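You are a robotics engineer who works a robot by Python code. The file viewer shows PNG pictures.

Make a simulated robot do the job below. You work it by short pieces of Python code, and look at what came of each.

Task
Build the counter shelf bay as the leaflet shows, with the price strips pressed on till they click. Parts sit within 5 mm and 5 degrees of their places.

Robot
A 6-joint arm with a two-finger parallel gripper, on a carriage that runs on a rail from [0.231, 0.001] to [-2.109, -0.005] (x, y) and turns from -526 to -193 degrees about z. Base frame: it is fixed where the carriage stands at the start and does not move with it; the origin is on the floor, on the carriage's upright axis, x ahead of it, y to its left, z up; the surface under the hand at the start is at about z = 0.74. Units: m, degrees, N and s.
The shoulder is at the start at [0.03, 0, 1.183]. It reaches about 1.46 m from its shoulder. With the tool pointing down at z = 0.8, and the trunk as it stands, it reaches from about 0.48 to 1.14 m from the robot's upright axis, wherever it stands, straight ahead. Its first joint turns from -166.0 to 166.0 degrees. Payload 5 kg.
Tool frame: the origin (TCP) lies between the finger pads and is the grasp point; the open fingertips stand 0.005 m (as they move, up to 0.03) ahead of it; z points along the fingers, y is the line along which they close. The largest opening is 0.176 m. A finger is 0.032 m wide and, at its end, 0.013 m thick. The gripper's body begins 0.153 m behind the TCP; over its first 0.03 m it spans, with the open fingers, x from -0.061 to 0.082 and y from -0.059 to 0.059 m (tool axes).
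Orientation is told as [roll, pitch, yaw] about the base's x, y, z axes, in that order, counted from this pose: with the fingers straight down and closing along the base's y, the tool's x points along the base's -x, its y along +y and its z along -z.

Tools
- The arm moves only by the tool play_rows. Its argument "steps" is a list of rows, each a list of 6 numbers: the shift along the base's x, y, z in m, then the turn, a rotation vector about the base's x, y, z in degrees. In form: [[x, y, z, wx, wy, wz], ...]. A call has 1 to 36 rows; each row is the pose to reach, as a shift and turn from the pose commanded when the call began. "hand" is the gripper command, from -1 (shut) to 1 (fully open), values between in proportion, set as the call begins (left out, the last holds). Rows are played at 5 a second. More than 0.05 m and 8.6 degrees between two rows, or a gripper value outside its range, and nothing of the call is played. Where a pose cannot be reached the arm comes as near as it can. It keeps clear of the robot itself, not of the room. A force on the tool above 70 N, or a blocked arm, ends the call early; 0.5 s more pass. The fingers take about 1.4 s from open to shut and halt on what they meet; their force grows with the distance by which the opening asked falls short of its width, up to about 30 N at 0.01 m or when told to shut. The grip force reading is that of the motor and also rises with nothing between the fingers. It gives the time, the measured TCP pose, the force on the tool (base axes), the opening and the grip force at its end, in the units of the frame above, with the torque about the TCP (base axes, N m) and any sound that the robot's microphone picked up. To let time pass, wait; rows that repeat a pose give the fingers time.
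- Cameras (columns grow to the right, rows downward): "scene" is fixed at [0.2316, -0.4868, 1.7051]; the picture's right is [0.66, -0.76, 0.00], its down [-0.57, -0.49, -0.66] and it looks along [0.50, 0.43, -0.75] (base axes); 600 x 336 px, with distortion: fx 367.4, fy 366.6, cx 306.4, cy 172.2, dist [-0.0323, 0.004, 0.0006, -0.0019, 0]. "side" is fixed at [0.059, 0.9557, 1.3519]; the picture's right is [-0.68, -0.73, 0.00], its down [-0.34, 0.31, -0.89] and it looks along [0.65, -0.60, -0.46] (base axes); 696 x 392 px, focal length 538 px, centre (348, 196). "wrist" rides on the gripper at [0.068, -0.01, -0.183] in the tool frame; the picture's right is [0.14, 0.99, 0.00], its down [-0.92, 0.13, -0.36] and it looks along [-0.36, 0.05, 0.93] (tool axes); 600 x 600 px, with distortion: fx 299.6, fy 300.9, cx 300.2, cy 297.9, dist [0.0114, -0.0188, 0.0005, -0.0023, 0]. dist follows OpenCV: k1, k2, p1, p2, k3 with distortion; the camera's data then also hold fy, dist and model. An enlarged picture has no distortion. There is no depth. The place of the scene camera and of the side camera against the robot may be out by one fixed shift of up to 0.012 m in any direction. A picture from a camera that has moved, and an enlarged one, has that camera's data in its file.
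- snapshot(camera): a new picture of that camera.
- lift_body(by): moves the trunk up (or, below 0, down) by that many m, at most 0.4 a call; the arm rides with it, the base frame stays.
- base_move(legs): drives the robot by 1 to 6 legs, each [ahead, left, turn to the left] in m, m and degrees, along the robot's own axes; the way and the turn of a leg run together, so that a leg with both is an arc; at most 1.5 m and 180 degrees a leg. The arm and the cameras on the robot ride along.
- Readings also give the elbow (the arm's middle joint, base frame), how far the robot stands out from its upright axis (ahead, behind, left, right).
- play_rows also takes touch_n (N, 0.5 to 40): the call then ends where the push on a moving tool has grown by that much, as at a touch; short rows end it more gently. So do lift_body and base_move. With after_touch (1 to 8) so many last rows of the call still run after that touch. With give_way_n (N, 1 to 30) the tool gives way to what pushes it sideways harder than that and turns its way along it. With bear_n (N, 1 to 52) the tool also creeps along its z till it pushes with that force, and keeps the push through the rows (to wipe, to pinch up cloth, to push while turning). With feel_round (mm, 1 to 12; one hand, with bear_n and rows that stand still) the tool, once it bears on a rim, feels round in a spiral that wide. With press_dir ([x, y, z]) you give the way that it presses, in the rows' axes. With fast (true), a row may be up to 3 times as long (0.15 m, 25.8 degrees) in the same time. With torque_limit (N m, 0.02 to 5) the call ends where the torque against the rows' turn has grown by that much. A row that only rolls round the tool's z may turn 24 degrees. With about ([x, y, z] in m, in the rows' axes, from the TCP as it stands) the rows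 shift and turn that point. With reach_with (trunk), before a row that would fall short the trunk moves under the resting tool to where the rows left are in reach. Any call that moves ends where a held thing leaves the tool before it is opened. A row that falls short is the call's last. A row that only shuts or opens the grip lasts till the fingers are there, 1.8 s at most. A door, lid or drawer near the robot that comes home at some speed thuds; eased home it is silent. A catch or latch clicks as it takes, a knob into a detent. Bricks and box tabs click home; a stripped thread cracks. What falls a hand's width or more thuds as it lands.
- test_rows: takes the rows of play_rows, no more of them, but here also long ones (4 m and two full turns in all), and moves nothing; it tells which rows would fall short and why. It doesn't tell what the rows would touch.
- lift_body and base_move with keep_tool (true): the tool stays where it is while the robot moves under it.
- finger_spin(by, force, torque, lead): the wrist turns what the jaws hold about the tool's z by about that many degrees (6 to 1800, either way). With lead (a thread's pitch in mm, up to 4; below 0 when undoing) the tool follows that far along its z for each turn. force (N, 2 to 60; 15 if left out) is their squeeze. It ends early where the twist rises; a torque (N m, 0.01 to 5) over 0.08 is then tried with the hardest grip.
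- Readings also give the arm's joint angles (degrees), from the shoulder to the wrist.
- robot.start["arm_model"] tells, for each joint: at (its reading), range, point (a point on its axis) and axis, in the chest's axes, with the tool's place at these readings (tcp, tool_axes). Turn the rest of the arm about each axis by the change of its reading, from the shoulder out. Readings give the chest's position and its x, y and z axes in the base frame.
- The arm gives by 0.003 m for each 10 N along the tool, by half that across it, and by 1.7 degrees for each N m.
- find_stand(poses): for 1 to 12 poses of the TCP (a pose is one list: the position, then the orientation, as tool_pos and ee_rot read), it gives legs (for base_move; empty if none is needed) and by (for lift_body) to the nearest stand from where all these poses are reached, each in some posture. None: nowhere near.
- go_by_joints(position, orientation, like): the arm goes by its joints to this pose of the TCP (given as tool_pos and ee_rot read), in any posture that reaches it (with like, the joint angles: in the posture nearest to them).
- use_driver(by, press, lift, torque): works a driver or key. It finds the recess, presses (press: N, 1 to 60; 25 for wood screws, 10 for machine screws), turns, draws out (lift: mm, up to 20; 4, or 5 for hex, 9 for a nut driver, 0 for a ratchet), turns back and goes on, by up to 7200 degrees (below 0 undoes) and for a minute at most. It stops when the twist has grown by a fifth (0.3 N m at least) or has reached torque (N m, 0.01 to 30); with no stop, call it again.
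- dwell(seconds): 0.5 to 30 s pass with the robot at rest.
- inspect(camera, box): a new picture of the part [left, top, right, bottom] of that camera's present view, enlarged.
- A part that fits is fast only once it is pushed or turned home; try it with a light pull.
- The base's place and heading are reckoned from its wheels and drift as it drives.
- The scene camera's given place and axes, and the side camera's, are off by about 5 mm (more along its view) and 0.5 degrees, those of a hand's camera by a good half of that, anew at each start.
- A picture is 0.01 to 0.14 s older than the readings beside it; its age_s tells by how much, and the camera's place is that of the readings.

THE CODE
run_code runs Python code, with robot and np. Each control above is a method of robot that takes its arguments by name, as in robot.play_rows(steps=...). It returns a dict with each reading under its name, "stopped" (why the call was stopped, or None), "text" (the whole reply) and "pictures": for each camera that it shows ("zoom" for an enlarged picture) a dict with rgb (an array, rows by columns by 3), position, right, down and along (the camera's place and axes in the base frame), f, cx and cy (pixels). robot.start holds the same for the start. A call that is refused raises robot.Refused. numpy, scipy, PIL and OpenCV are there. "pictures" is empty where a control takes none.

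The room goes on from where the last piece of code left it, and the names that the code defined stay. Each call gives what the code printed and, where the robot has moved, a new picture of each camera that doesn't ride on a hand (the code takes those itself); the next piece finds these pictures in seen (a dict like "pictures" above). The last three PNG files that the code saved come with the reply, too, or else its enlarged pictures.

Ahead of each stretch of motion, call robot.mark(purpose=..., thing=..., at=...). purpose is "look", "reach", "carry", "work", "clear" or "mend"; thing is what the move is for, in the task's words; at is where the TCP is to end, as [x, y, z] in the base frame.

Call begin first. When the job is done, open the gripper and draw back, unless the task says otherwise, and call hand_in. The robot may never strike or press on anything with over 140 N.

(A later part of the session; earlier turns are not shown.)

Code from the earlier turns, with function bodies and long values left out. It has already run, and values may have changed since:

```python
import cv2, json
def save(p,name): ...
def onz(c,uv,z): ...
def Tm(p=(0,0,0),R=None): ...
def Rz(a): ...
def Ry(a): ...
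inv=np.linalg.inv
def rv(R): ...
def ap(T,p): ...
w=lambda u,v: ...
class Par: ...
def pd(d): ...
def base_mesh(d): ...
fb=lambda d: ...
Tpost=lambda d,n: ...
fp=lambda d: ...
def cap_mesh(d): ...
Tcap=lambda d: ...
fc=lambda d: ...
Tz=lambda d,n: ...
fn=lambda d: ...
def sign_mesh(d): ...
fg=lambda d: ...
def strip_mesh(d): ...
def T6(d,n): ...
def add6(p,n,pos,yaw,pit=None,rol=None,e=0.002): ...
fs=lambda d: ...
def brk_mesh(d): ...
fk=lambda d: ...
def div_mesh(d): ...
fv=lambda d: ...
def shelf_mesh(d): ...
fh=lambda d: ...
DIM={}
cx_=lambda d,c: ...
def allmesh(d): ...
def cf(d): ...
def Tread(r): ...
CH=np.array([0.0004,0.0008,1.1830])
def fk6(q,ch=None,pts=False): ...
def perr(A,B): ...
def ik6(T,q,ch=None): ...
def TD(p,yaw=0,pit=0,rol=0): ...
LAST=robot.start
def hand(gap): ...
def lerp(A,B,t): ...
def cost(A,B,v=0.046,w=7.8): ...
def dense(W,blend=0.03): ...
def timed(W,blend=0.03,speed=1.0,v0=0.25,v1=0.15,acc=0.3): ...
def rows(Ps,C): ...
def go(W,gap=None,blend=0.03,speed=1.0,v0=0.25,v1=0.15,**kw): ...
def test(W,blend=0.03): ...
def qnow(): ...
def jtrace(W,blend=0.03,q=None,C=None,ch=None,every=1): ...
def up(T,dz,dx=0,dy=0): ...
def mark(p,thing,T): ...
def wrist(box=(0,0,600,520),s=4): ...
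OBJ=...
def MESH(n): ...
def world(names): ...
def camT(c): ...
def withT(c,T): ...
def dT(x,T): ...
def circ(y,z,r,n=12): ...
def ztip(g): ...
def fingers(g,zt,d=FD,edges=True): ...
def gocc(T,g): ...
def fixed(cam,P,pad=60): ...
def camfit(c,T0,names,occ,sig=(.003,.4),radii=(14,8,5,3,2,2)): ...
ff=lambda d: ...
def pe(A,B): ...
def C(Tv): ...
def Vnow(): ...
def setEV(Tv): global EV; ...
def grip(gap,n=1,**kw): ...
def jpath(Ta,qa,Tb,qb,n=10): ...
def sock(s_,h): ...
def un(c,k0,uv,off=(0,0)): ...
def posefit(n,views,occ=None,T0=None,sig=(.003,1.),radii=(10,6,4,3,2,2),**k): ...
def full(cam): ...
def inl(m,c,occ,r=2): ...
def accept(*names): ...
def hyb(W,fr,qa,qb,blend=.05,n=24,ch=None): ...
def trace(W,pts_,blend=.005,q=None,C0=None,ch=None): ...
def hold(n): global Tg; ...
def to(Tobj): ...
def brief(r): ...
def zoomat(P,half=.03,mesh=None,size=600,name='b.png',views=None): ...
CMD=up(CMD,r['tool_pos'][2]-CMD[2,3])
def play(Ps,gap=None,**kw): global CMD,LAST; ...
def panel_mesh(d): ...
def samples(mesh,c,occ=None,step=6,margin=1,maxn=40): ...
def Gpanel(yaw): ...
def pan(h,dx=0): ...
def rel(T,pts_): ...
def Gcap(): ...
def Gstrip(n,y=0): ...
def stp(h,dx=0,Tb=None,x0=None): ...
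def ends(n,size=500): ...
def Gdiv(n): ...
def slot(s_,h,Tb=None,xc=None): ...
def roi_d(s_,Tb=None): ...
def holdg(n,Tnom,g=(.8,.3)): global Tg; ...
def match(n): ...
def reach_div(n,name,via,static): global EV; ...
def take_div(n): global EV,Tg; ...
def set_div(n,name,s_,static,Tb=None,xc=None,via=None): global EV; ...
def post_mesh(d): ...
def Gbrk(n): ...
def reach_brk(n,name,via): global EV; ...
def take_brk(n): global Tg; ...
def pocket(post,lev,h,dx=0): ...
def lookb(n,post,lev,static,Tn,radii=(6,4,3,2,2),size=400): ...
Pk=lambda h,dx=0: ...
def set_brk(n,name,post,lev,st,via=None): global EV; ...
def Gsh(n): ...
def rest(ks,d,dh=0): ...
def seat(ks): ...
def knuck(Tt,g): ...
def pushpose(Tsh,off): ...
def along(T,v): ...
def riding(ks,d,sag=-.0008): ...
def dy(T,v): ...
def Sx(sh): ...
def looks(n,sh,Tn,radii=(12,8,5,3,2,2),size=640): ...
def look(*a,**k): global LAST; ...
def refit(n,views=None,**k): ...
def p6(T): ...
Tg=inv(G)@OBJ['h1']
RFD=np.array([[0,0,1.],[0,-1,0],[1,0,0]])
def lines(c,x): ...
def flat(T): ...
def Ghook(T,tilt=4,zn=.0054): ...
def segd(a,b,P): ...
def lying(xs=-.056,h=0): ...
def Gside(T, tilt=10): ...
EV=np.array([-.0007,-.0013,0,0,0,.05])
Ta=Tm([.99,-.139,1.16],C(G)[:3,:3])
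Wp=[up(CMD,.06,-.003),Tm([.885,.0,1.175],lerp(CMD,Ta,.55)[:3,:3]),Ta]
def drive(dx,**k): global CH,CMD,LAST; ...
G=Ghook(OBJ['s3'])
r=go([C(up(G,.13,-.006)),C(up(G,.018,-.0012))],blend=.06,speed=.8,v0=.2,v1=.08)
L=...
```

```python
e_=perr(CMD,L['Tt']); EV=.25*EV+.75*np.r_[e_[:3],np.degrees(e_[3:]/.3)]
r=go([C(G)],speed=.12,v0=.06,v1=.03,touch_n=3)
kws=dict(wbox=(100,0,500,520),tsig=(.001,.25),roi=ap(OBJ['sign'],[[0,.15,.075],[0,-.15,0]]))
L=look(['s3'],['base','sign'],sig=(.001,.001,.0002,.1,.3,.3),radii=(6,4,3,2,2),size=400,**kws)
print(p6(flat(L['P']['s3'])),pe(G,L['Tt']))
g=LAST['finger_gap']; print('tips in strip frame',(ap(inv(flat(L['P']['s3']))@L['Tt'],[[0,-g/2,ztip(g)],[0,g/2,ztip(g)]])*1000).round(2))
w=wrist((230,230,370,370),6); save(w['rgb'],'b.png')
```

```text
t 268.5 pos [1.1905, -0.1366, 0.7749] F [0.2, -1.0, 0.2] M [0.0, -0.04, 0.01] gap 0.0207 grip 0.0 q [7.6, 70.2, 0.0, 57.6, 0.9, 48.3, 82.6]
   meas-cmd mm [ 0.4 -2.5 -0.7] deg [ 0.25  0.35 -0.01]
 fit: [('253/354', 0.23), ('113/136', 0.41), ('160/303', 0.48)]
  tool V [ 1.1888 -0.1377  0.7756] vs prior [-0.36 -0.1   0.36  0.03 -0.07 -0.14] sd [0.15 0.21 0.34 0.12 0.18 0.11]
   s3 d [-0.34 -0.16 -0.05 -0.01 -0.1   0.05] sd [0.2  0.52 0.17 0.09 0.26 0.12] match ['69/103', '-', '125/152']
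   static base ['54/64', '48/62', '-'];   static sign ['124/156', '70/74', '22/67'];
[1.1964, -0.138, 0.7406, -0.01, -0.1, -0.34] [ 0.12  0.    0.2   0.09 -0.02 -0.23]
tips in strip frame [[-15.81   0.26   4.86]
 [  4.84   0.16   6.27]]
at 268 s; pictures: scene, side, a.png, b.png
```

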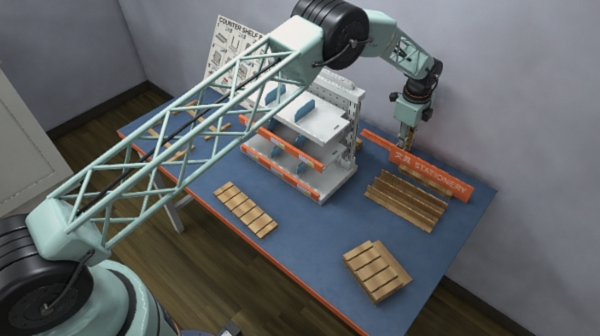

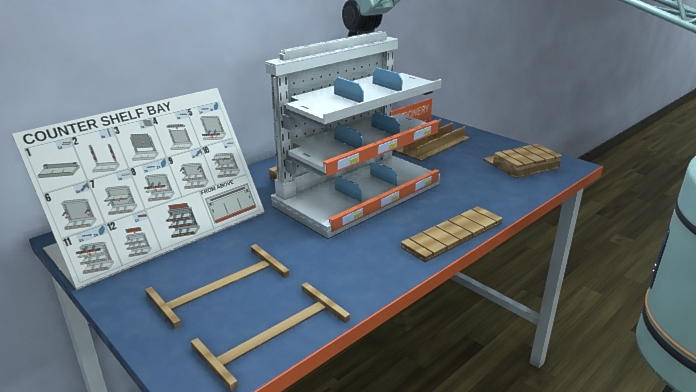

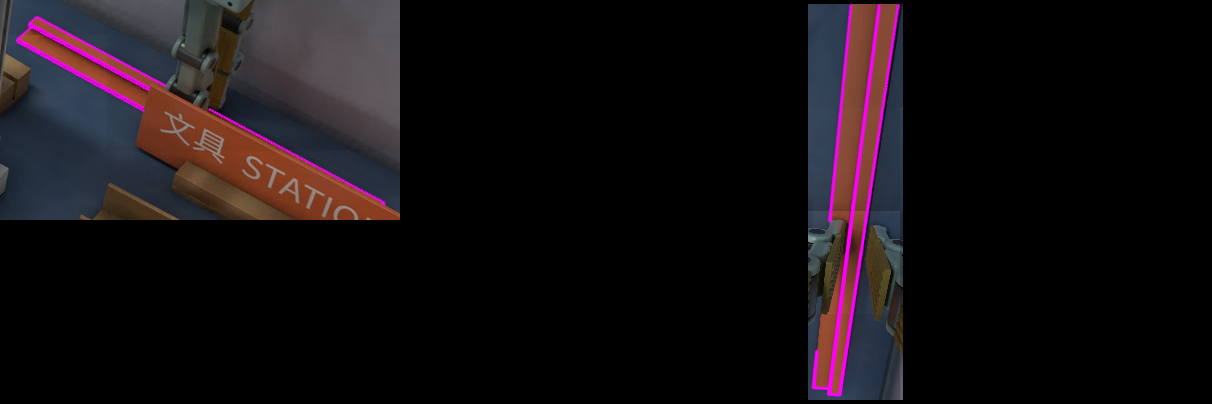

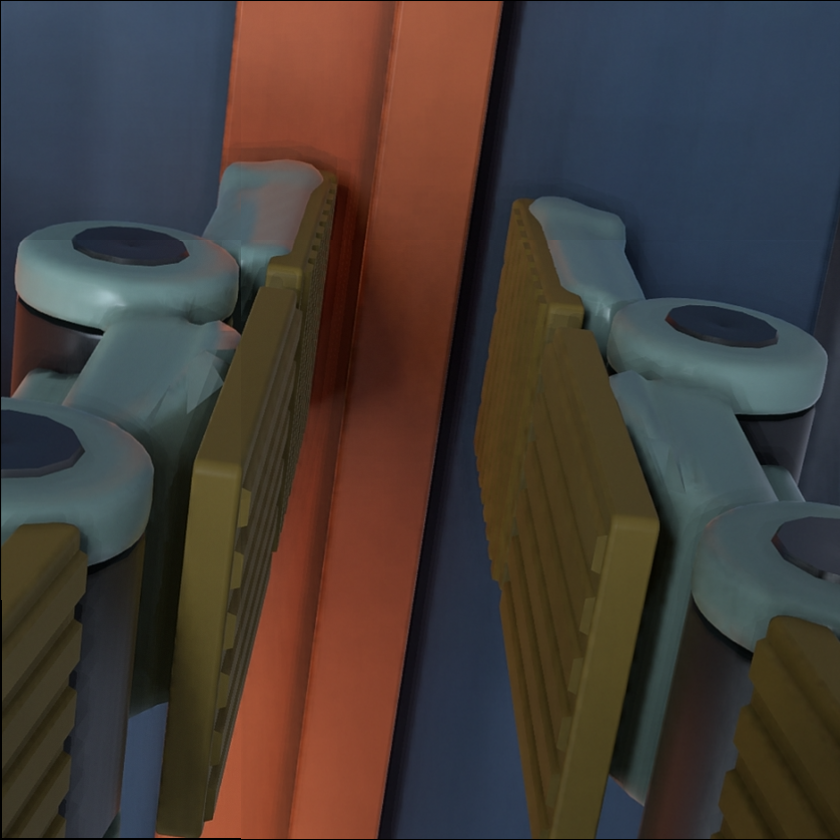

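```python
accept('s3')
r=grip(0.005)
L=look(['s3'],['base','sign'],sig=(.0015,.0015,.001,.3,4,.5),radii=(10,6,4,3,2,2),size=400,**kws)
print(p6(flat(L['P']['s3'])),match('s3'))
g=LAST['finger_gap']; print('tips in strip frame',(ap(inv(flat(L['P']['s3']))@L['Tt'],[[0,-g/2,ztip(g)],[0,g/2,ztip(g)]])*1000).round(2))
w=wrist((230,230,370,370),6); save(w['rgb'],'b.png')
```

```text
EV [-1.32 -3.62  0.01  0.14  0.14  0.06]
t 269.4 pos [1.1905, -0.1366, 0.7747] F [-0.2, -0.9, -0.2] M [0.0, -0.02, 0.0] gap 0.012 grip 21.9 q [7.6, 70.2, 0.0, 57.6, 0.9, 48.3, 82.5]
   | mean force: [0.08, 0.19, 0.04]
   meas-cmd mm [ 0.4 -2.5 -0.9] deg [ 0.25  0.35 -0.01]
 fit: [('252/355', 0.24), ('113/136', 0.42), ('141/288', 0.56)]
  tool V [ 1.1889 -0.1378  0.7755] vs prior [-0.36 -0.14  0.11 -0.02 -0.13 -0.02] sd [0.17 0.24 0.38 0.14 0.2  0.15]
   s3 d [ 0.25 -0.02 -0.05 -0.02 -0.03 -0.09] sd [0.24 0.64 0.33 0.17 0.65 0.16] match ['66/103', '-', '117/136']
   static base ['55/64', '48/62', '-'];   static sign ['123/156', '70/74', '26/70'];
[1.1966, -0.138, 0.7406, -0.03, -0.14, -0.43] 0.7656903765690377
tips in strip frame [[-11.62   0.22   5.56]
 [  0.35   0.17   6.38]]
at 269 s; pictures: scene, side, a.png, b.png
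```

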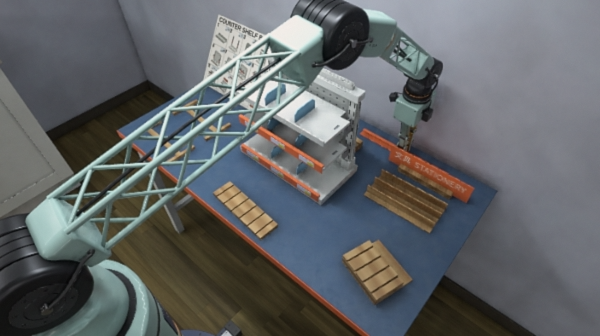

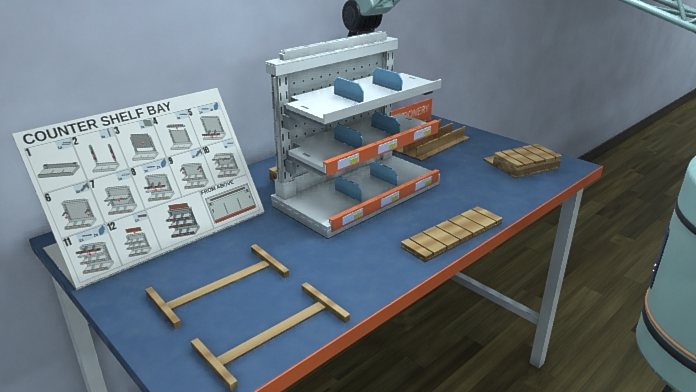

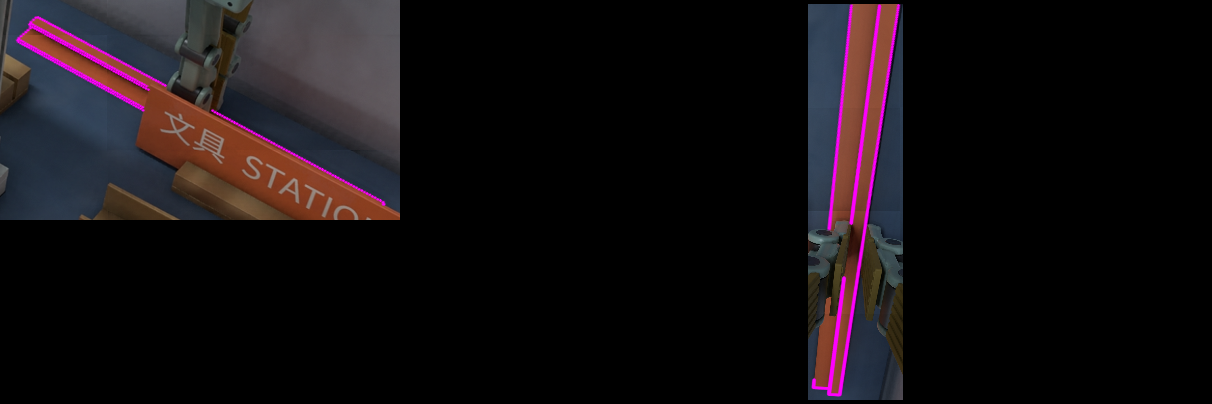

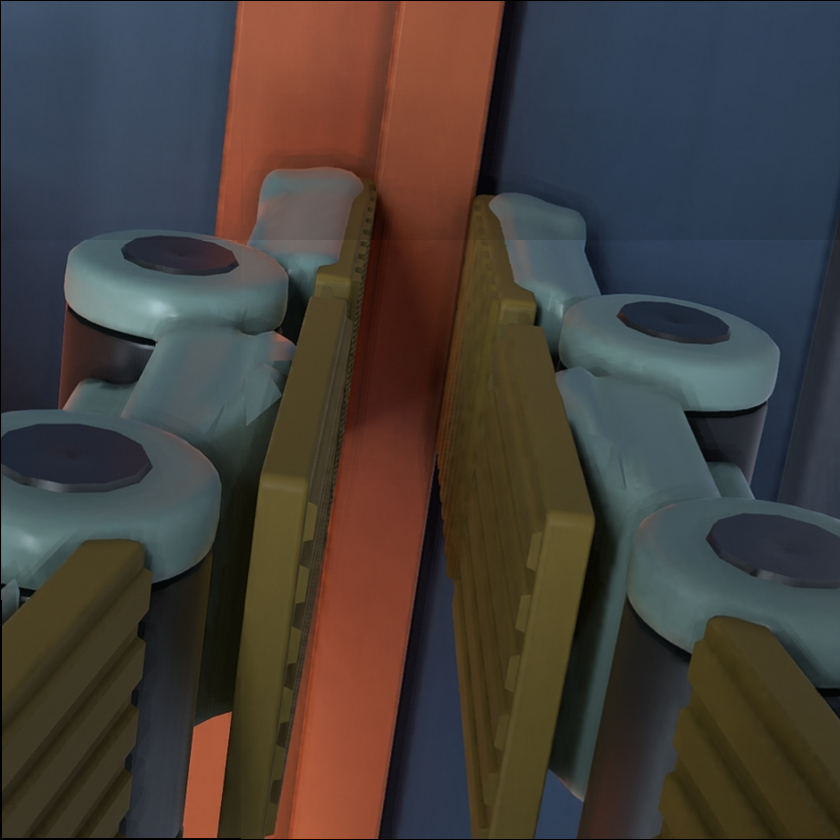

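```python
hold('s3')
mark('carry','third price strip',to(lying()))
r=go([up(CMD,.02,-.001)],speed=.25,v0=.08,v1=.2)
L=look([],['base','sign'],held='s3',Tg=Tg,hsig=(.001,.001,.001,1,4,.5),radii=(10,6,4,3,2,2),size=400,**kws)
print(p6(flat(L['P']['s3'])),match('s3'),pe(L['Tt']@Tg,L['P']['s3']))
assert match('s3')>.7 and .010<r['finger_gap']<.0135 and abs(rv(flat(L['P']['s3']))[0])<1.5
hold('s3')
r=go([up(CMD,.11,-.008),Tm([1.13,-.135,1.185],CMD[:3,:3])],blend=.05,speed=.8,v0=.2,v1=.15)
r=drive(-.17)
L=look([],['base','cap','h1','v2','v3'],held='s3',Tg=Tg,hsig=(.001,.001,.001,1,2,.5),radii=(12,8,5,3,2,2),wbox=(0,0,600,520),tsig=(.002,.3))
print(p6(flat(L['P']['s3'])),match('s3'),pe(L['Tt']@Tg,L['P']['s3']),pe(CMD,L['Tt']))
```

```text
EV [-1.22 -3.65 -0.17  0.16  0.07  0.02]
t 270.5 pos [1.1882, -0.1341, 0.7956] F [-0.1, -0.3, -0.6] M [0.01, 0.01, 0.02] gap 0.012 grip 18.4 q [7.6, 68.7, 0.0, 58.6, 0.9, 48.6, 82.5]
   meas-cmd mm [-0.9  0.  -0. ] deg [ 0.25 -0.05  0.09]
 fit: [('288/372', 0.39), ('103/119', 0.41), ('131/196', 0.22)]
  tool V [ 1.1879 -0.1372  0.7954] vs prior [-0.04 -0.32 -0.07 -0.03 -0.05 -0.06] sd [0.16 0.25 0.38 0.15 0.22 0.17]
   s3 d [-0.04 -0.27 -0.2   0.03  0.23 -0.08] sd [0.09 0.45 0.51 0.15 0.62 0.03] match ['118/152', '-', '119/136']
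   static base ['56/64', '35/45', '-'];   static sign ['129/156', '70/74', '19/60'];
[1.1956, -0.1377, 0.7604, -0.0, 0.01, -0.54] 0.8229166666666666 [-0.04 -0.27 -0.2   0.03  0.23 -0.08]
EV [-1.23 -3.1  -0.19  0.15 -0.02 -0.02]
t 273.5 pos [1.1301, -0.1355, 1.1848] F [-0.2, -0.4, -0.3] M [0.03, 0.02, -0.04] gap 0.012 grip 17.8 q [8.1, 46.2, 0.0, 59.5, 0.8, 70.3, 82.3]
   meas-cmd mm [ 0.1 -0.5 -0.2] deg [ 0.25  0.15 -0.01]
time: 275.1
tool_pos: [0.9624, -0.1372, 1.1842]
ee_rot: [3.9, 0.2, -90.8]
wrist_force: [-0.3, -0.1, -0.9]
wrist_torque: [-0.03, 0.0, -0.04]
finger_gap: 0.012
finger_force: 17.9
joint angles: [8.1, 46.3, 0.0, 59.3, 0.7, 70.5, 82.3]
elbow: [0.4781, -0.0723, 1.5987]
trunk travel left (down, up): [-0.15, 0.2]
robot x, y, heading: [-0.0492, 0.0022, -0.4]
stands out: [1.058, 2.291, 0.342, 0.247]
chest position: [-0.0479, -0.0002, 1.1837]
chest axes: [[1.0, -0.0016, -0.0001], [0.0016, 1.0, 0.0], [0.0001, 0.0, 1.0]]
moved [-0.1677  0.0004  0.    ] -0.4
   meas-cmd mm [ 0.1 -2.6 -0.8] deg [ 0.25  0.25 -0.11]
 fit: [('346/504', 0.54), ('124/192', 0.36), ('412/521', 0.46)]
  tool V [ 0.9612 -0.1397  1.1839] vs prior [-0.18 -1.93 -0.74 -0.04  0.19 -0.  ] sd [0.2  0.12 0.21 0.03 0.06 0.04]
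   s3 d [-0.04  0.01  0.01  0.03  0.22 -0.12] sd [0.06 0.22 0.19 0.05 0.28 0.03] match ['140/212', '129/192', '104/136']
   static base ['-', '-', '62/63'];   static cap ['169/201', '-', '48/65'];   static h1 ['81/81', '-', '200/215'];   static v2 ['-', '-', '-'];   static v3 ['10/10', '-', '22/42'];
[0.9687, -0.1402, 1.1488, 0.01, 0.51, -0.69] 0.6907407407407408 [-0.04  0.01  0.01  0.03  0.22 -0.12] [-1.07 -5.12 -1.11  0.14  0.26 -0.05]
at 275 s; pictures: scene, side, a.png
```

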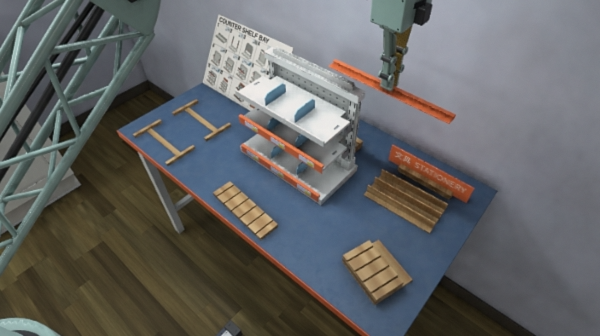

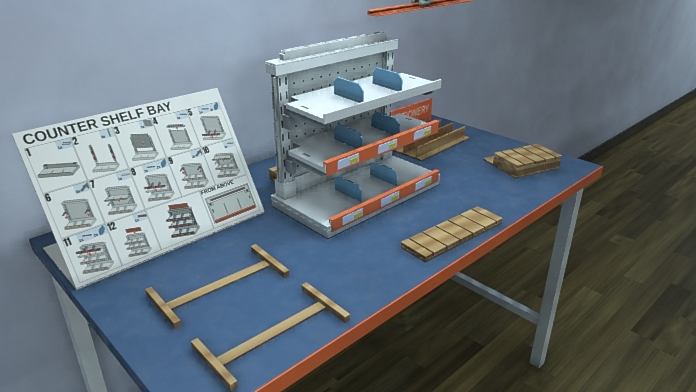

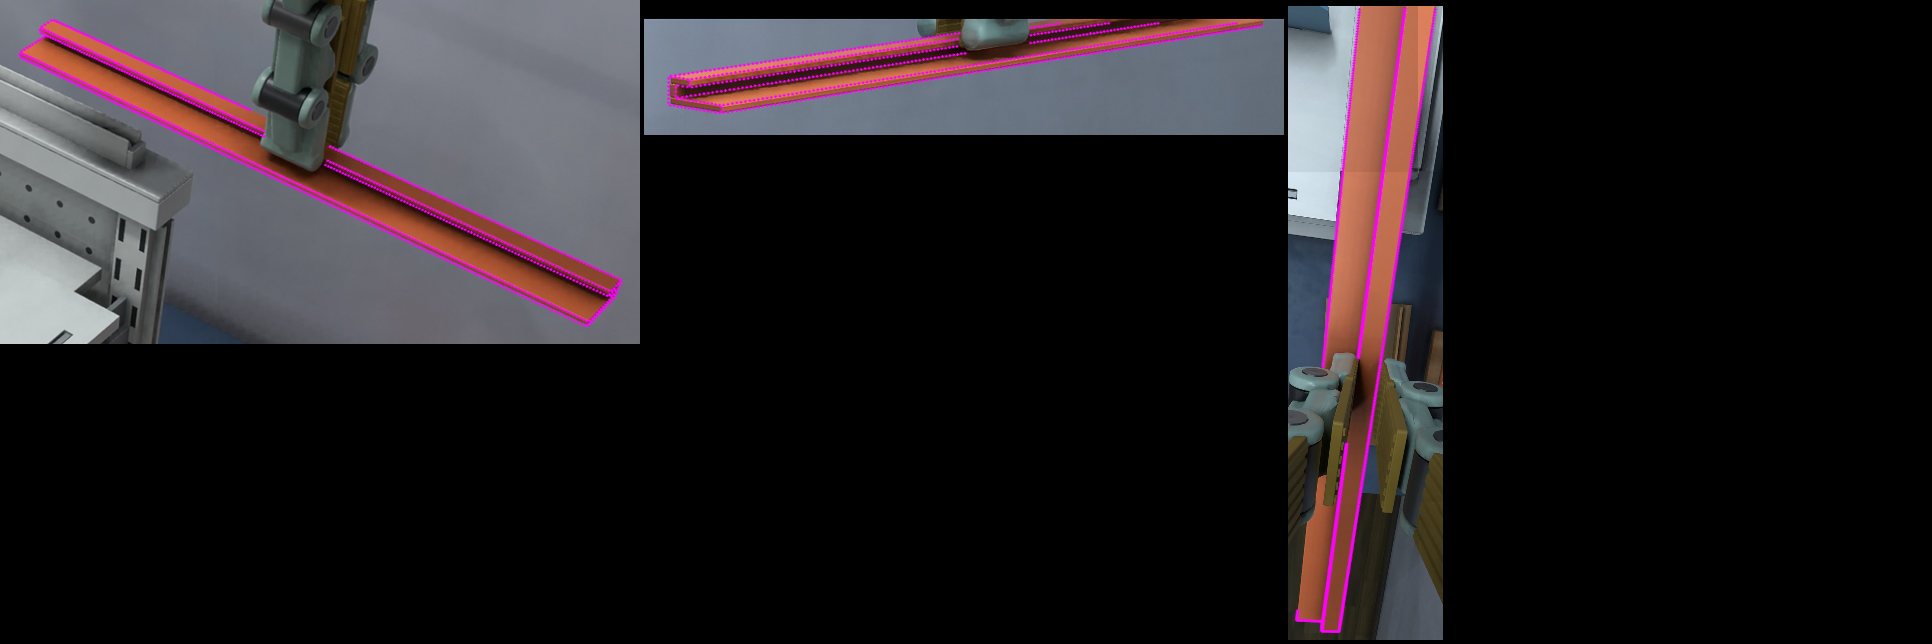

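```python
CMD=up(CMD,0,0,-.002); hold('s3')
for n in('v2','v3','h1'): refit(n)
XS=-.056
Tl=to(lying(XS,.008))
Rm=lambda a: Rz(a)@CMD[:3,:3]
Wp=[Tm([.92,-.05,1.187],Rm(60)),Tm([.875,.045,1.187],Rm(120)),Tm([Tl[0,3],Tl[1,3]-.003,1.175],Tl[:3,:3]),Tl]
print(rv(inv(Wp[1])@Wp[2]))
q=qnow(); zmin=9
for P in timed([CMD]+Wp,.04,.9,.15,.06):
    q,e_=ik6(P,q); V=ap(dT(EV,P)@Tg,np.c_[np.zeros(19),np.linspace(-.18,.18,19),np.full(19,-.03)]); near=V[(V[:,0]>.93)&(V[:,0]<1.02)]
    if len(near): zmin=min(zmin,near[:,2].min())
print(q.round(0),'lowest over cap',zmin); assert zmin>1.13
mark('carry','third price strip',to(lying(XS)))
r=go(Wp,blend=.04,speed=.9,v0=.15,v1=.06)
kwl=dict(hsig=(.001,.001,.001,1,2,.5),wbox=(60,0,540,520),tsig=(.0015,.25))
L=look([],['h1','v2','v3','cap','base'],held='s3',Tg=Tg,radii=(12,8,5,3,2,2),**kwl)
print(pe(lying(XS,.008),L['P']['s3']),match('s3'))
```

```text
EV [-1.07 -3.12 -1.11  0.14  0.26 -0.05]
 fit: [('77/83', 0.12), ('81/101', 0.26)]
   v2 moved [ 0.3  -0.2   0.38 -0.3  -0.22 -0.04] sd [0.2  0.31 0.1  0.5  0.26 0.24]
 fit: [('82/86', 0.17), ('87/106', 0.23)]
   v3 moved [-0.01  0.01 -0.03 -0.05 -0.06  0.01] sd [0.18 0.28 0.1  0.47 0.26 0.22]
 fit: [('356/441', 0.19), ('400/455', 0.22)]
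   h1 moved [ 0.01  0.01 -0.01 -0.01 -0.04 -0.04] sd [0.1  0.09 0.05 0.02 0.05 0.04]
[  1.0986   4.0152 -60.4077]
[ -8.  42.  80.   0.  61. -82.] lowest over cap 1.1438561219547019
t 281.9 pos [0.8435, 0.1311, 1.0879] F [-0.5, 0.5, -0.2] M [0.0, 0.0, -0.01] gap 0.012 grip 18.2 q [-8.7, 41.9, 0.0, 80.7, 0.1, 60.1, -81.1]
   meas-cmd mm [-1.5 -0.7 -0.1] deg [-0.1  -0.33 -0.35]
 fit: [('555/762', 0.39), ('524/677', 0.39), ('498/596', 0.26)]
  tool V [0.843  0.1313 1.0879] vs prior [-0.68  2.16  0.68 -0.11 -0.21 -0.03] sd [0.1  0.06 0.08 0.03 0.06 0.02]
   s3 d [-0.06  0.2  -0.22  0.03  0.26 -0.06] sd [0.07 0.19 0.13 0.04 0.36 0.02] match ['125/158', '73/139', '132/136']
   static h1 ['230/318', '199/230', '217/243'];   static v2 ['21/24', '42/55', '4/6'];   static v3 ['42/47', '41/47', '82/86'];   static cap ['164/206', '202/206', '103/125'];   static base ['8/9', '-', '-'];
[-0.67  2.75  0.72 -0.15 -0.13 -0.18] 0.7621247113163973
at 282 s; pictures: scene, side, a.png
```

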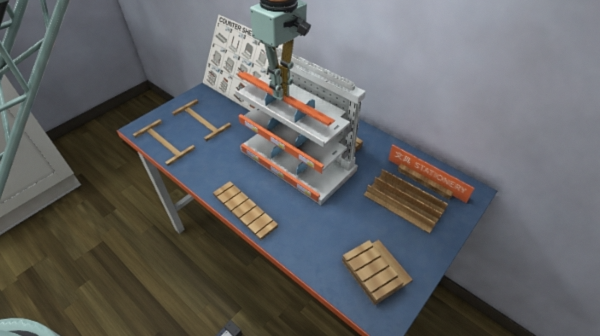

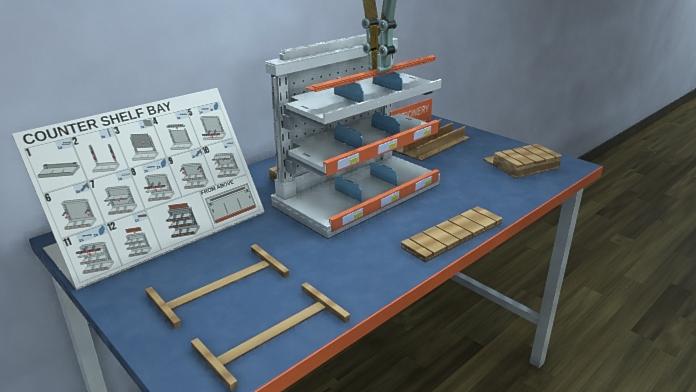

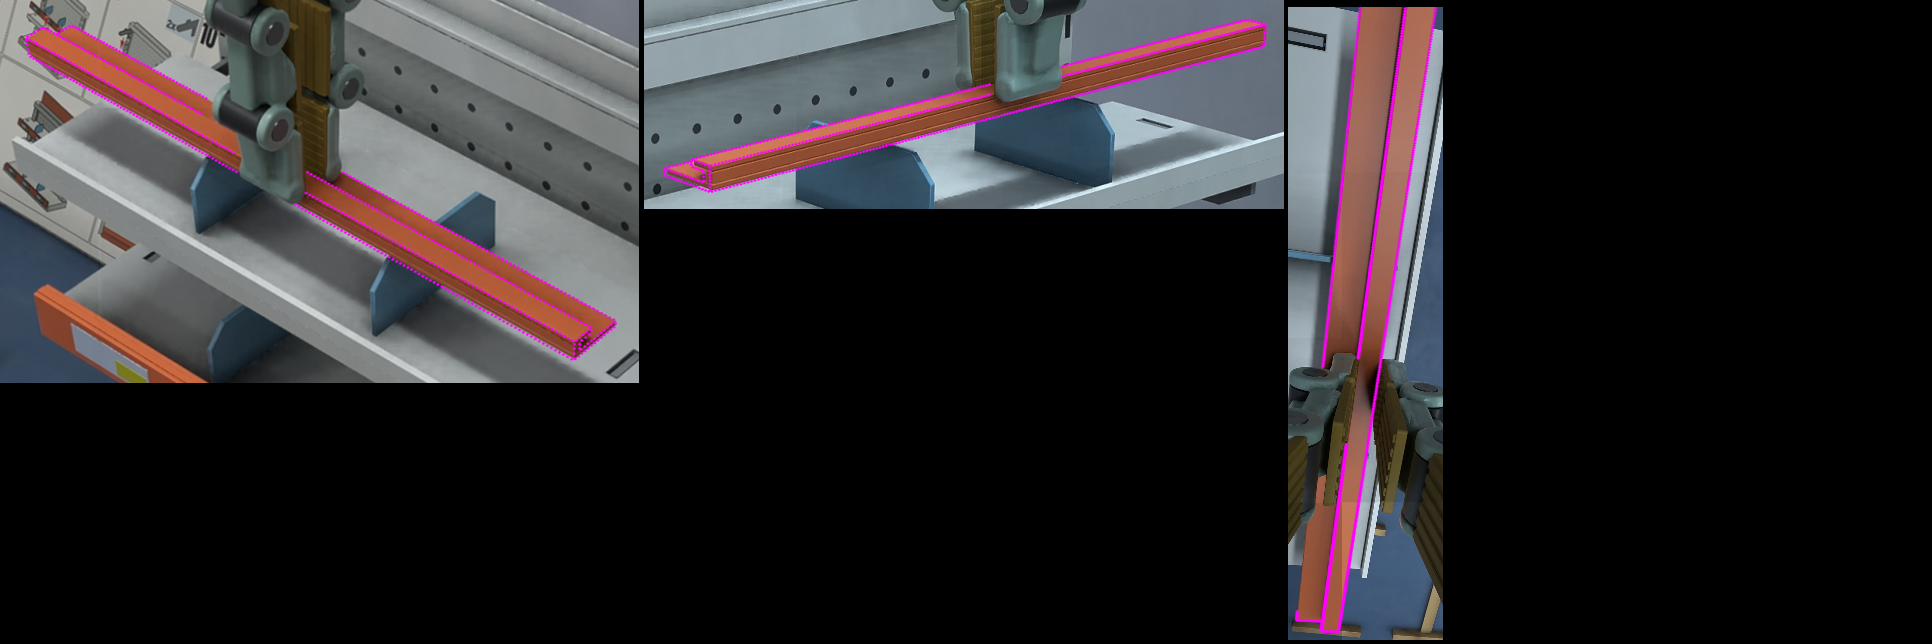

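```python
holdg('s3',lying(XS,.008),(.85,.5))
XS=-.0555
r=go([to(lying(XS,.003)),to(lying(XS,-.0005))],blend=.002,speed=.08,v0=.04,v1=.02,touch_n=2.5)
L=look([],['h1','v2','v3','cap','base'],held='s3',Tg=Tg,radii=(6,4,3,2,2),size=400,**kwl)
e_=pe(lying(XS),L['P']['s3']); print(e_,match('s3'))
hold('s3')
assert abs(e_[2])<1.0 and e_[0]>-1.8
mark('clear','third price strip',up(CMD,.04))
r=grip(.020)
L=look(['s3'],['h1','v2','v3','cap','base'],radii=(8,6,4,3,2,2),sig=(.001,.001,.001,1,2,.5),wbox=(60,0,540,520),tsig=(.001,.25))
print(pe(lying(XS),L['P']['s3']),match('s3'))
```

```text
EV [-1.93 -0.48 -0.12 -0.04 -0.13 -0.17]
t 282.9 pos [0.8457, 0.1287, 1.0786] F [-1.0, -0.3, 1.1] M [0.09, 0.0, 0.05] gap 0.012 grip 17.9 q [-8.5, 42.4, 0.0, 81.0, 0.2, 59.3, -81.4]
   meas-cmd mm [-0.5 -0.7 -0.2] deg [-0.08 -0.29 -0.24]
 fit: [('541/776', 0.2), ('552/699', 0.43), ('482/580', 0.26)]
  tool V [0.8442 0.1289 1.0787] vs prior [-0.45  0.21  0.04 -0.02 -0.07 -0.04] sd [0.09 0.06 0.08 0.03 0.06 0.02]
   s3 d [-0.1   0.27  0.08 -0.04 -0.09 -0.1 ] sd [0.07 0.19 0.13 0.04 0.36 0.02] match ['124/158', '68/139', '129/136']
   static h1 ['240/333', '223/263', '218/244'];   static v2 ['18/21', '48/57', '11/14'];   static v3 ['46/49', '32/33', '80/89'];   static cap ['164/202', '202/207', '89/97'];   static base ['12/13', '-', '-'];
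[-0.11  0.15 -0.4  -0.08 -0.21 -0.16] 0.7413394919168591
EV [-2.02 -0.59 -0.09 -0.07 -0.25 -0.23]
t 283.5 pos [0.8442, 0.1291, 1.0772] F [0.9, -0.7, -0.4] M [-0.04, -0.02, 0.01] gap 0.0204 grip 0.1 q [-8.5, 42.5, 0.0, 81.0, 0.3, 59.3, -81.5]
   | mean force: [-0.39, 0.05, 0.88]
   meas-cmd mm [-2.  -0.3 -1.6] deg [-0.08 -0.19 -0.24]
 fit: [('565/812', 0.24), ('562/734', 0.42), ('510/679', 0.31)]
  tool V [0.8443 0.129  1.0773] vs prior [ 0.1   0.28 -0.89  0.04  0.03  0.03] sd [0.08 0.05 0.07 0.03 0.06 0.02]
   s3 d [ 0.06  0.01 -0.01  0.08  0.32  0.04] sd [0.08 0.18 0.11 0.03 0.35 0.03] match ['121/155', '77/135', '147/151']
   static h1 ['234/328', '229/263', '215/250'];   static v2 ['18/21', '48/57', '4/14'];   static v3 ['47/49', '32/33', '75/92'];   static cap ['153/198', '194/198', '77/88'];   static base ['12/13', '-', '-'];
[-0.05  0.16 -0.41  0.01  0.11 -0.12] 0.782312925170068
at 284 s; pictures: scene, side, a.png
```

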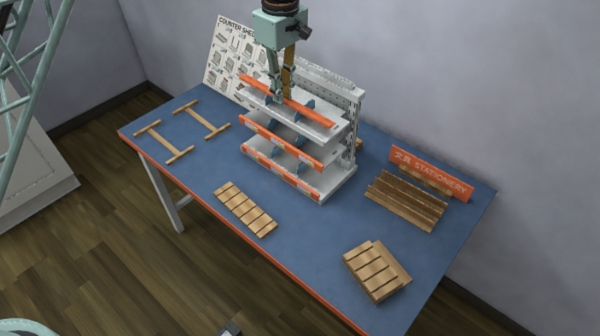

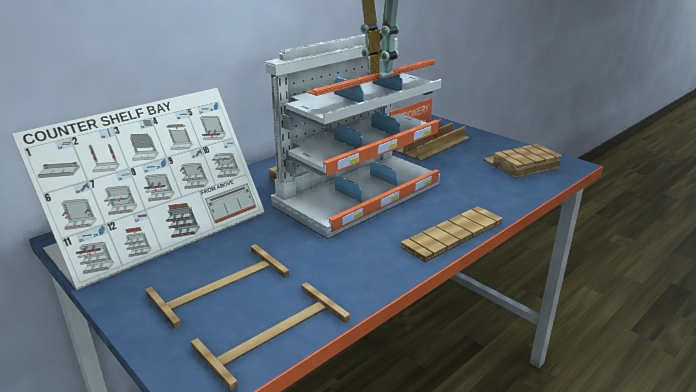

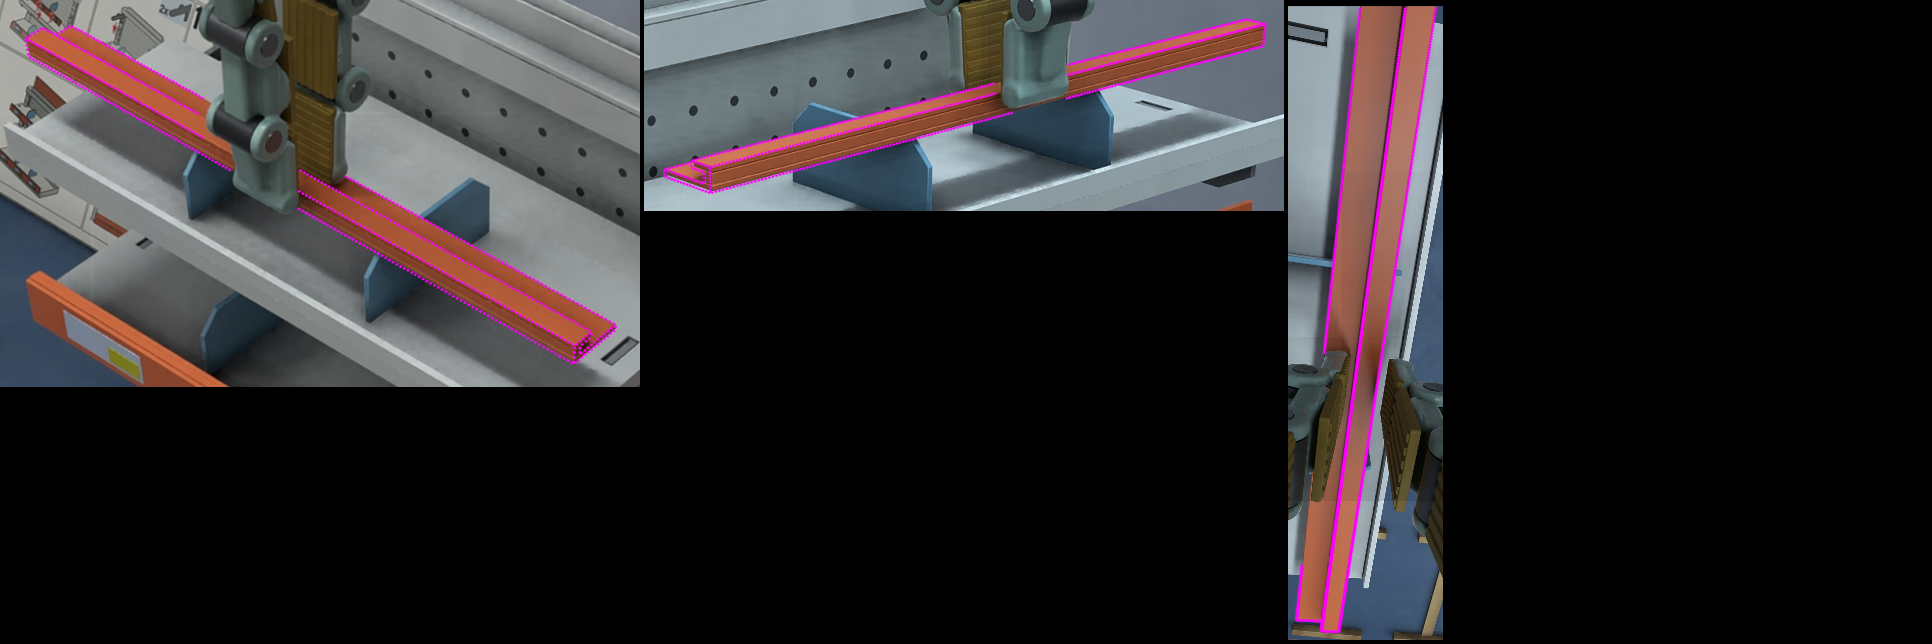

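```python
accept('s3')
def Gside(T,tilt=10):
    Tp=T@Tm([0,0,-.03])@Tm([0,0,0],Ry(tilt))@Tm([0,0,.03])
    return Tp,Tp@TD([DIM['s_d']/2,0,-.0105+ztip(.011)],90)
Tp,G2=Gside(OBJ['s3'])
C1=up(CMD,.025)
EVh=np.array([-.0015,-.0008,0,0,0,-.1]); EVk=EV.copy(); EV=EVh
Pre=C(up(G2,0,-.030)); EV=EVk
qP=ik6(Pre,[-15,48,140,15,-90,-87])[0]; print(qP)
Wp=hyb([C1,up(C1,.02,-.015),Tm([.765,.129,1.085]),up(Pre,0,-.012),Pre],[0,.12,.8,1,1],qnow(),qP,n=30,blend=.025)
g=.026
trace(Wp,[[0,g/2+.013,ztip(g)],[0,-g/2,ztip(g)],[0,g/2+.032,ztip(g)-.047]],C0=C1)
print(robot.test_rows(steps=rows([C1]+Wp,CMD))['text'])
```

```text
EV [-1.99 -0.47 -1.42 -0.03 -0.2  -0.2 ]
[-15.108   48.3588 139.2763  15.092  -88.3855 -87.9658]
[0.842 0.129 1.11 ] [array([0.816, 0.13 , 1.08 ]), array([0.855, 0.13 , 1.08 ]), array([0.797, 0.129, 1.127])] [ -8.  39.  83.   1.  58. -82.] 
[0.834 0.129 1.117] [array([0.811, 0.131, 1.085]), array([0.85 , 0.13 , 1.089]), array([0.788, 0.129, 1.13 ])] [ -8.  36.  89.   2.  50. -82.] 
[0.825 0.129 1.118] [array([0.806, 0.132, 1.083]), array([0.844, 0.131, 1.091]), array([0.777, 0.13 , 1.125])] [ -8.  32.  97.   3.  38. -83.] 
[0.816 0.129 1.114] [array([0.801, 0.133, 1.078]), array([0.838, 0.131, 1.091]), array([0.767, 0.13 , 1.115])] [ -8.  30. 105.   4.  25. -84.] 
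[0.806 0.129 1.109] [array([0.797, 0.134, 1.071]), array([0.832, 0.131, 1.089]), array([0.759, 0.131, 1.104])] [ -8.  28. 113.   6.  11. -84.] 
[0.797 0.129 1.104] [array([0.794, 0.134, 1.065]), array([0.825, 0.131, 1.087]), array([0.751, 0.132, 1.092])] [ -9.  27. 120.   7.  -3. -85.] 
[0.788 0.129 1.099] [array([0.79 , 0.134, 1.06 ]), array([0.818, 0.13 , 1.086]), array([0.744, 0.132, 1.081])] [-10.  27. 126.   9. -17. -85.] 
[0.78  0.129 1.093] [array([0.787, 0.133, 1.055]), array([0.811, 0.13 , 1.085]), array([0.738, 0.132, 1.069])] [-11.  29. 132.  10. -32. -86.] 
[0.774 0.129 1.087] [array([0.786, 0.133, 1.049]), array([0.806, 0.129, 1.082]), array([0.736, 0.132, 1.057])] [-13.  32. 137.  11. -48. -86.] 
[0.771 0.129 1.079] [array([0.787, 0.132, 1.044]), array([0.803, 0.129, 1.079]), array([0.737, 0.131, 1.045])] [-14.  36. 140.  13. -62. -87.] 
[0.772 0.13  1.072] [array([0.793, 0.131, 1.038]), array([0.805, 0.13 , 1.075]), array([0.742, 0.131, 1.034])] [-15.  41. 141.  14. -74. -87.] 
[0.776 0.13  1.064] [array([0.799, 0.13 , 1.032]), array([0.808, 0.13 , 1.07 ]), array([0.749, 0.13 , 1.025])] [-15.  44. 141.  14. -82. -88.] 
[0.782 0.13  1.059] [array([0.806, 0.13 , 1.028]), array([0.813, 0.13 , 1.067]), array([0.756, 0.13 , 1.018])] [-15.  47. 141.  15. -87. -88.] 
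[0.792 0.13  1.057] [array([0.817, 0.13 , 1.027]), array([0.823, 0.13 , 1.065]), array([0.768, 0.13 , 1.015])] [-15.  48. 139.  15. -88. -88.] 
every row is in reach
at 284 s; pictures: scene, side
```

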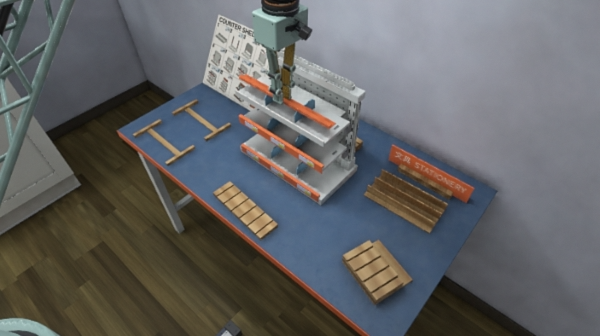

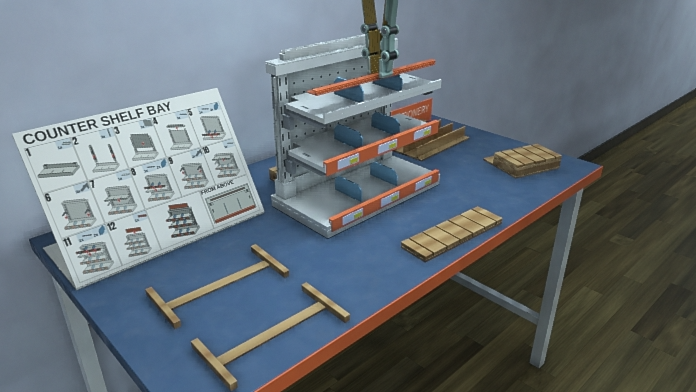

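```python
go([C1],speed=.5,v0=.15,v1=.4)
EV=EVh.copy()
mark('reach','third price strip',C(G2))
r=go(Wp,gap=.026,blend=.005,speed=.9,v0=.4,v1=.08)
L=look(['s3'],['h1','v2','v3','cap','B','A'],radii=(12,8,5,3,2,2),sig=(.0007,.0007,.0005,.5,1,.3),wbox=(60,0,540,520),tsig=(.002,.4))
print(pe(OBJ['s3'],L['P']['s3']),match('s3'),pe(up(G2,0,-.03),L['Tt']))
save(cv2.resize(L['shots'][2]['rgb'],None,fx=.5,fy=.5,interpolation=cv2.INTER_AREA),'b.png')
```

```text
t 284.4 pos [0.8448, 0.1285, 1.1021] F [0.6, -0.5, -1.8] M [0.01, 0.04, 0.01] gap 0.0204 grip 0.1 q [-8.5, 41.3, 0.0, 79.9, 0.3, 61.4, -81.4]
   meas-cmd mm [-1.4 -0.9 -1.7] deg [-0.08 -0.29 -0.24]
t 288.6 pos [0.7913, 0.1288, 1.0567] F [-0.5, 0.1, -0.8] M [-0.04, -0.02, 0.01] gap 0.0266 grip 0.1 q [-15.3, 48.5, 0.0, 139.2, 15.2, -88.5, -88.0]
   meas-cmd mm [-0.6 -1.4 -0.1] deg [-0.13 -0.19 -0.03]
 fit: [('695/949', 0.28), ('680/865', 0.43), ('747/998', 0.3)]
  tool V [0.7917 0.1293 1.0567] vs prior [ 1.09  0.37 -0.09  0.    0.01  0.08] sd [0.08 0.06 0.06 0.01 0.02 0.02]
   s3 d [-0.2  -0.17  0.33 -0.02  0.18  0.02] sd [0.16 0.23 0.09 0.04 0.34 0.07] match ['145/172', '60/98', '46/126']
   static h1 ['226/281', '230/270', '295/319'];   static v2 ['29/29', '50/59', '27/29'];   static v3 ['46/49', '27/29', '53/58'];   static cap ['165/217', '258/270', '132/139'];   static B ['49/74', '79/85', '157/173'];   static A ['61/79', '2/6', '60/66'];
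[-0.2  -0.17  0.33 -0.02  0.18  0.02] 0.6338383838383839 [ 1.3  -0.04 -0.13 -0.04 -0.05  0.1 ]
at 289 s; pictures: scene, side, a.png, b.png
```

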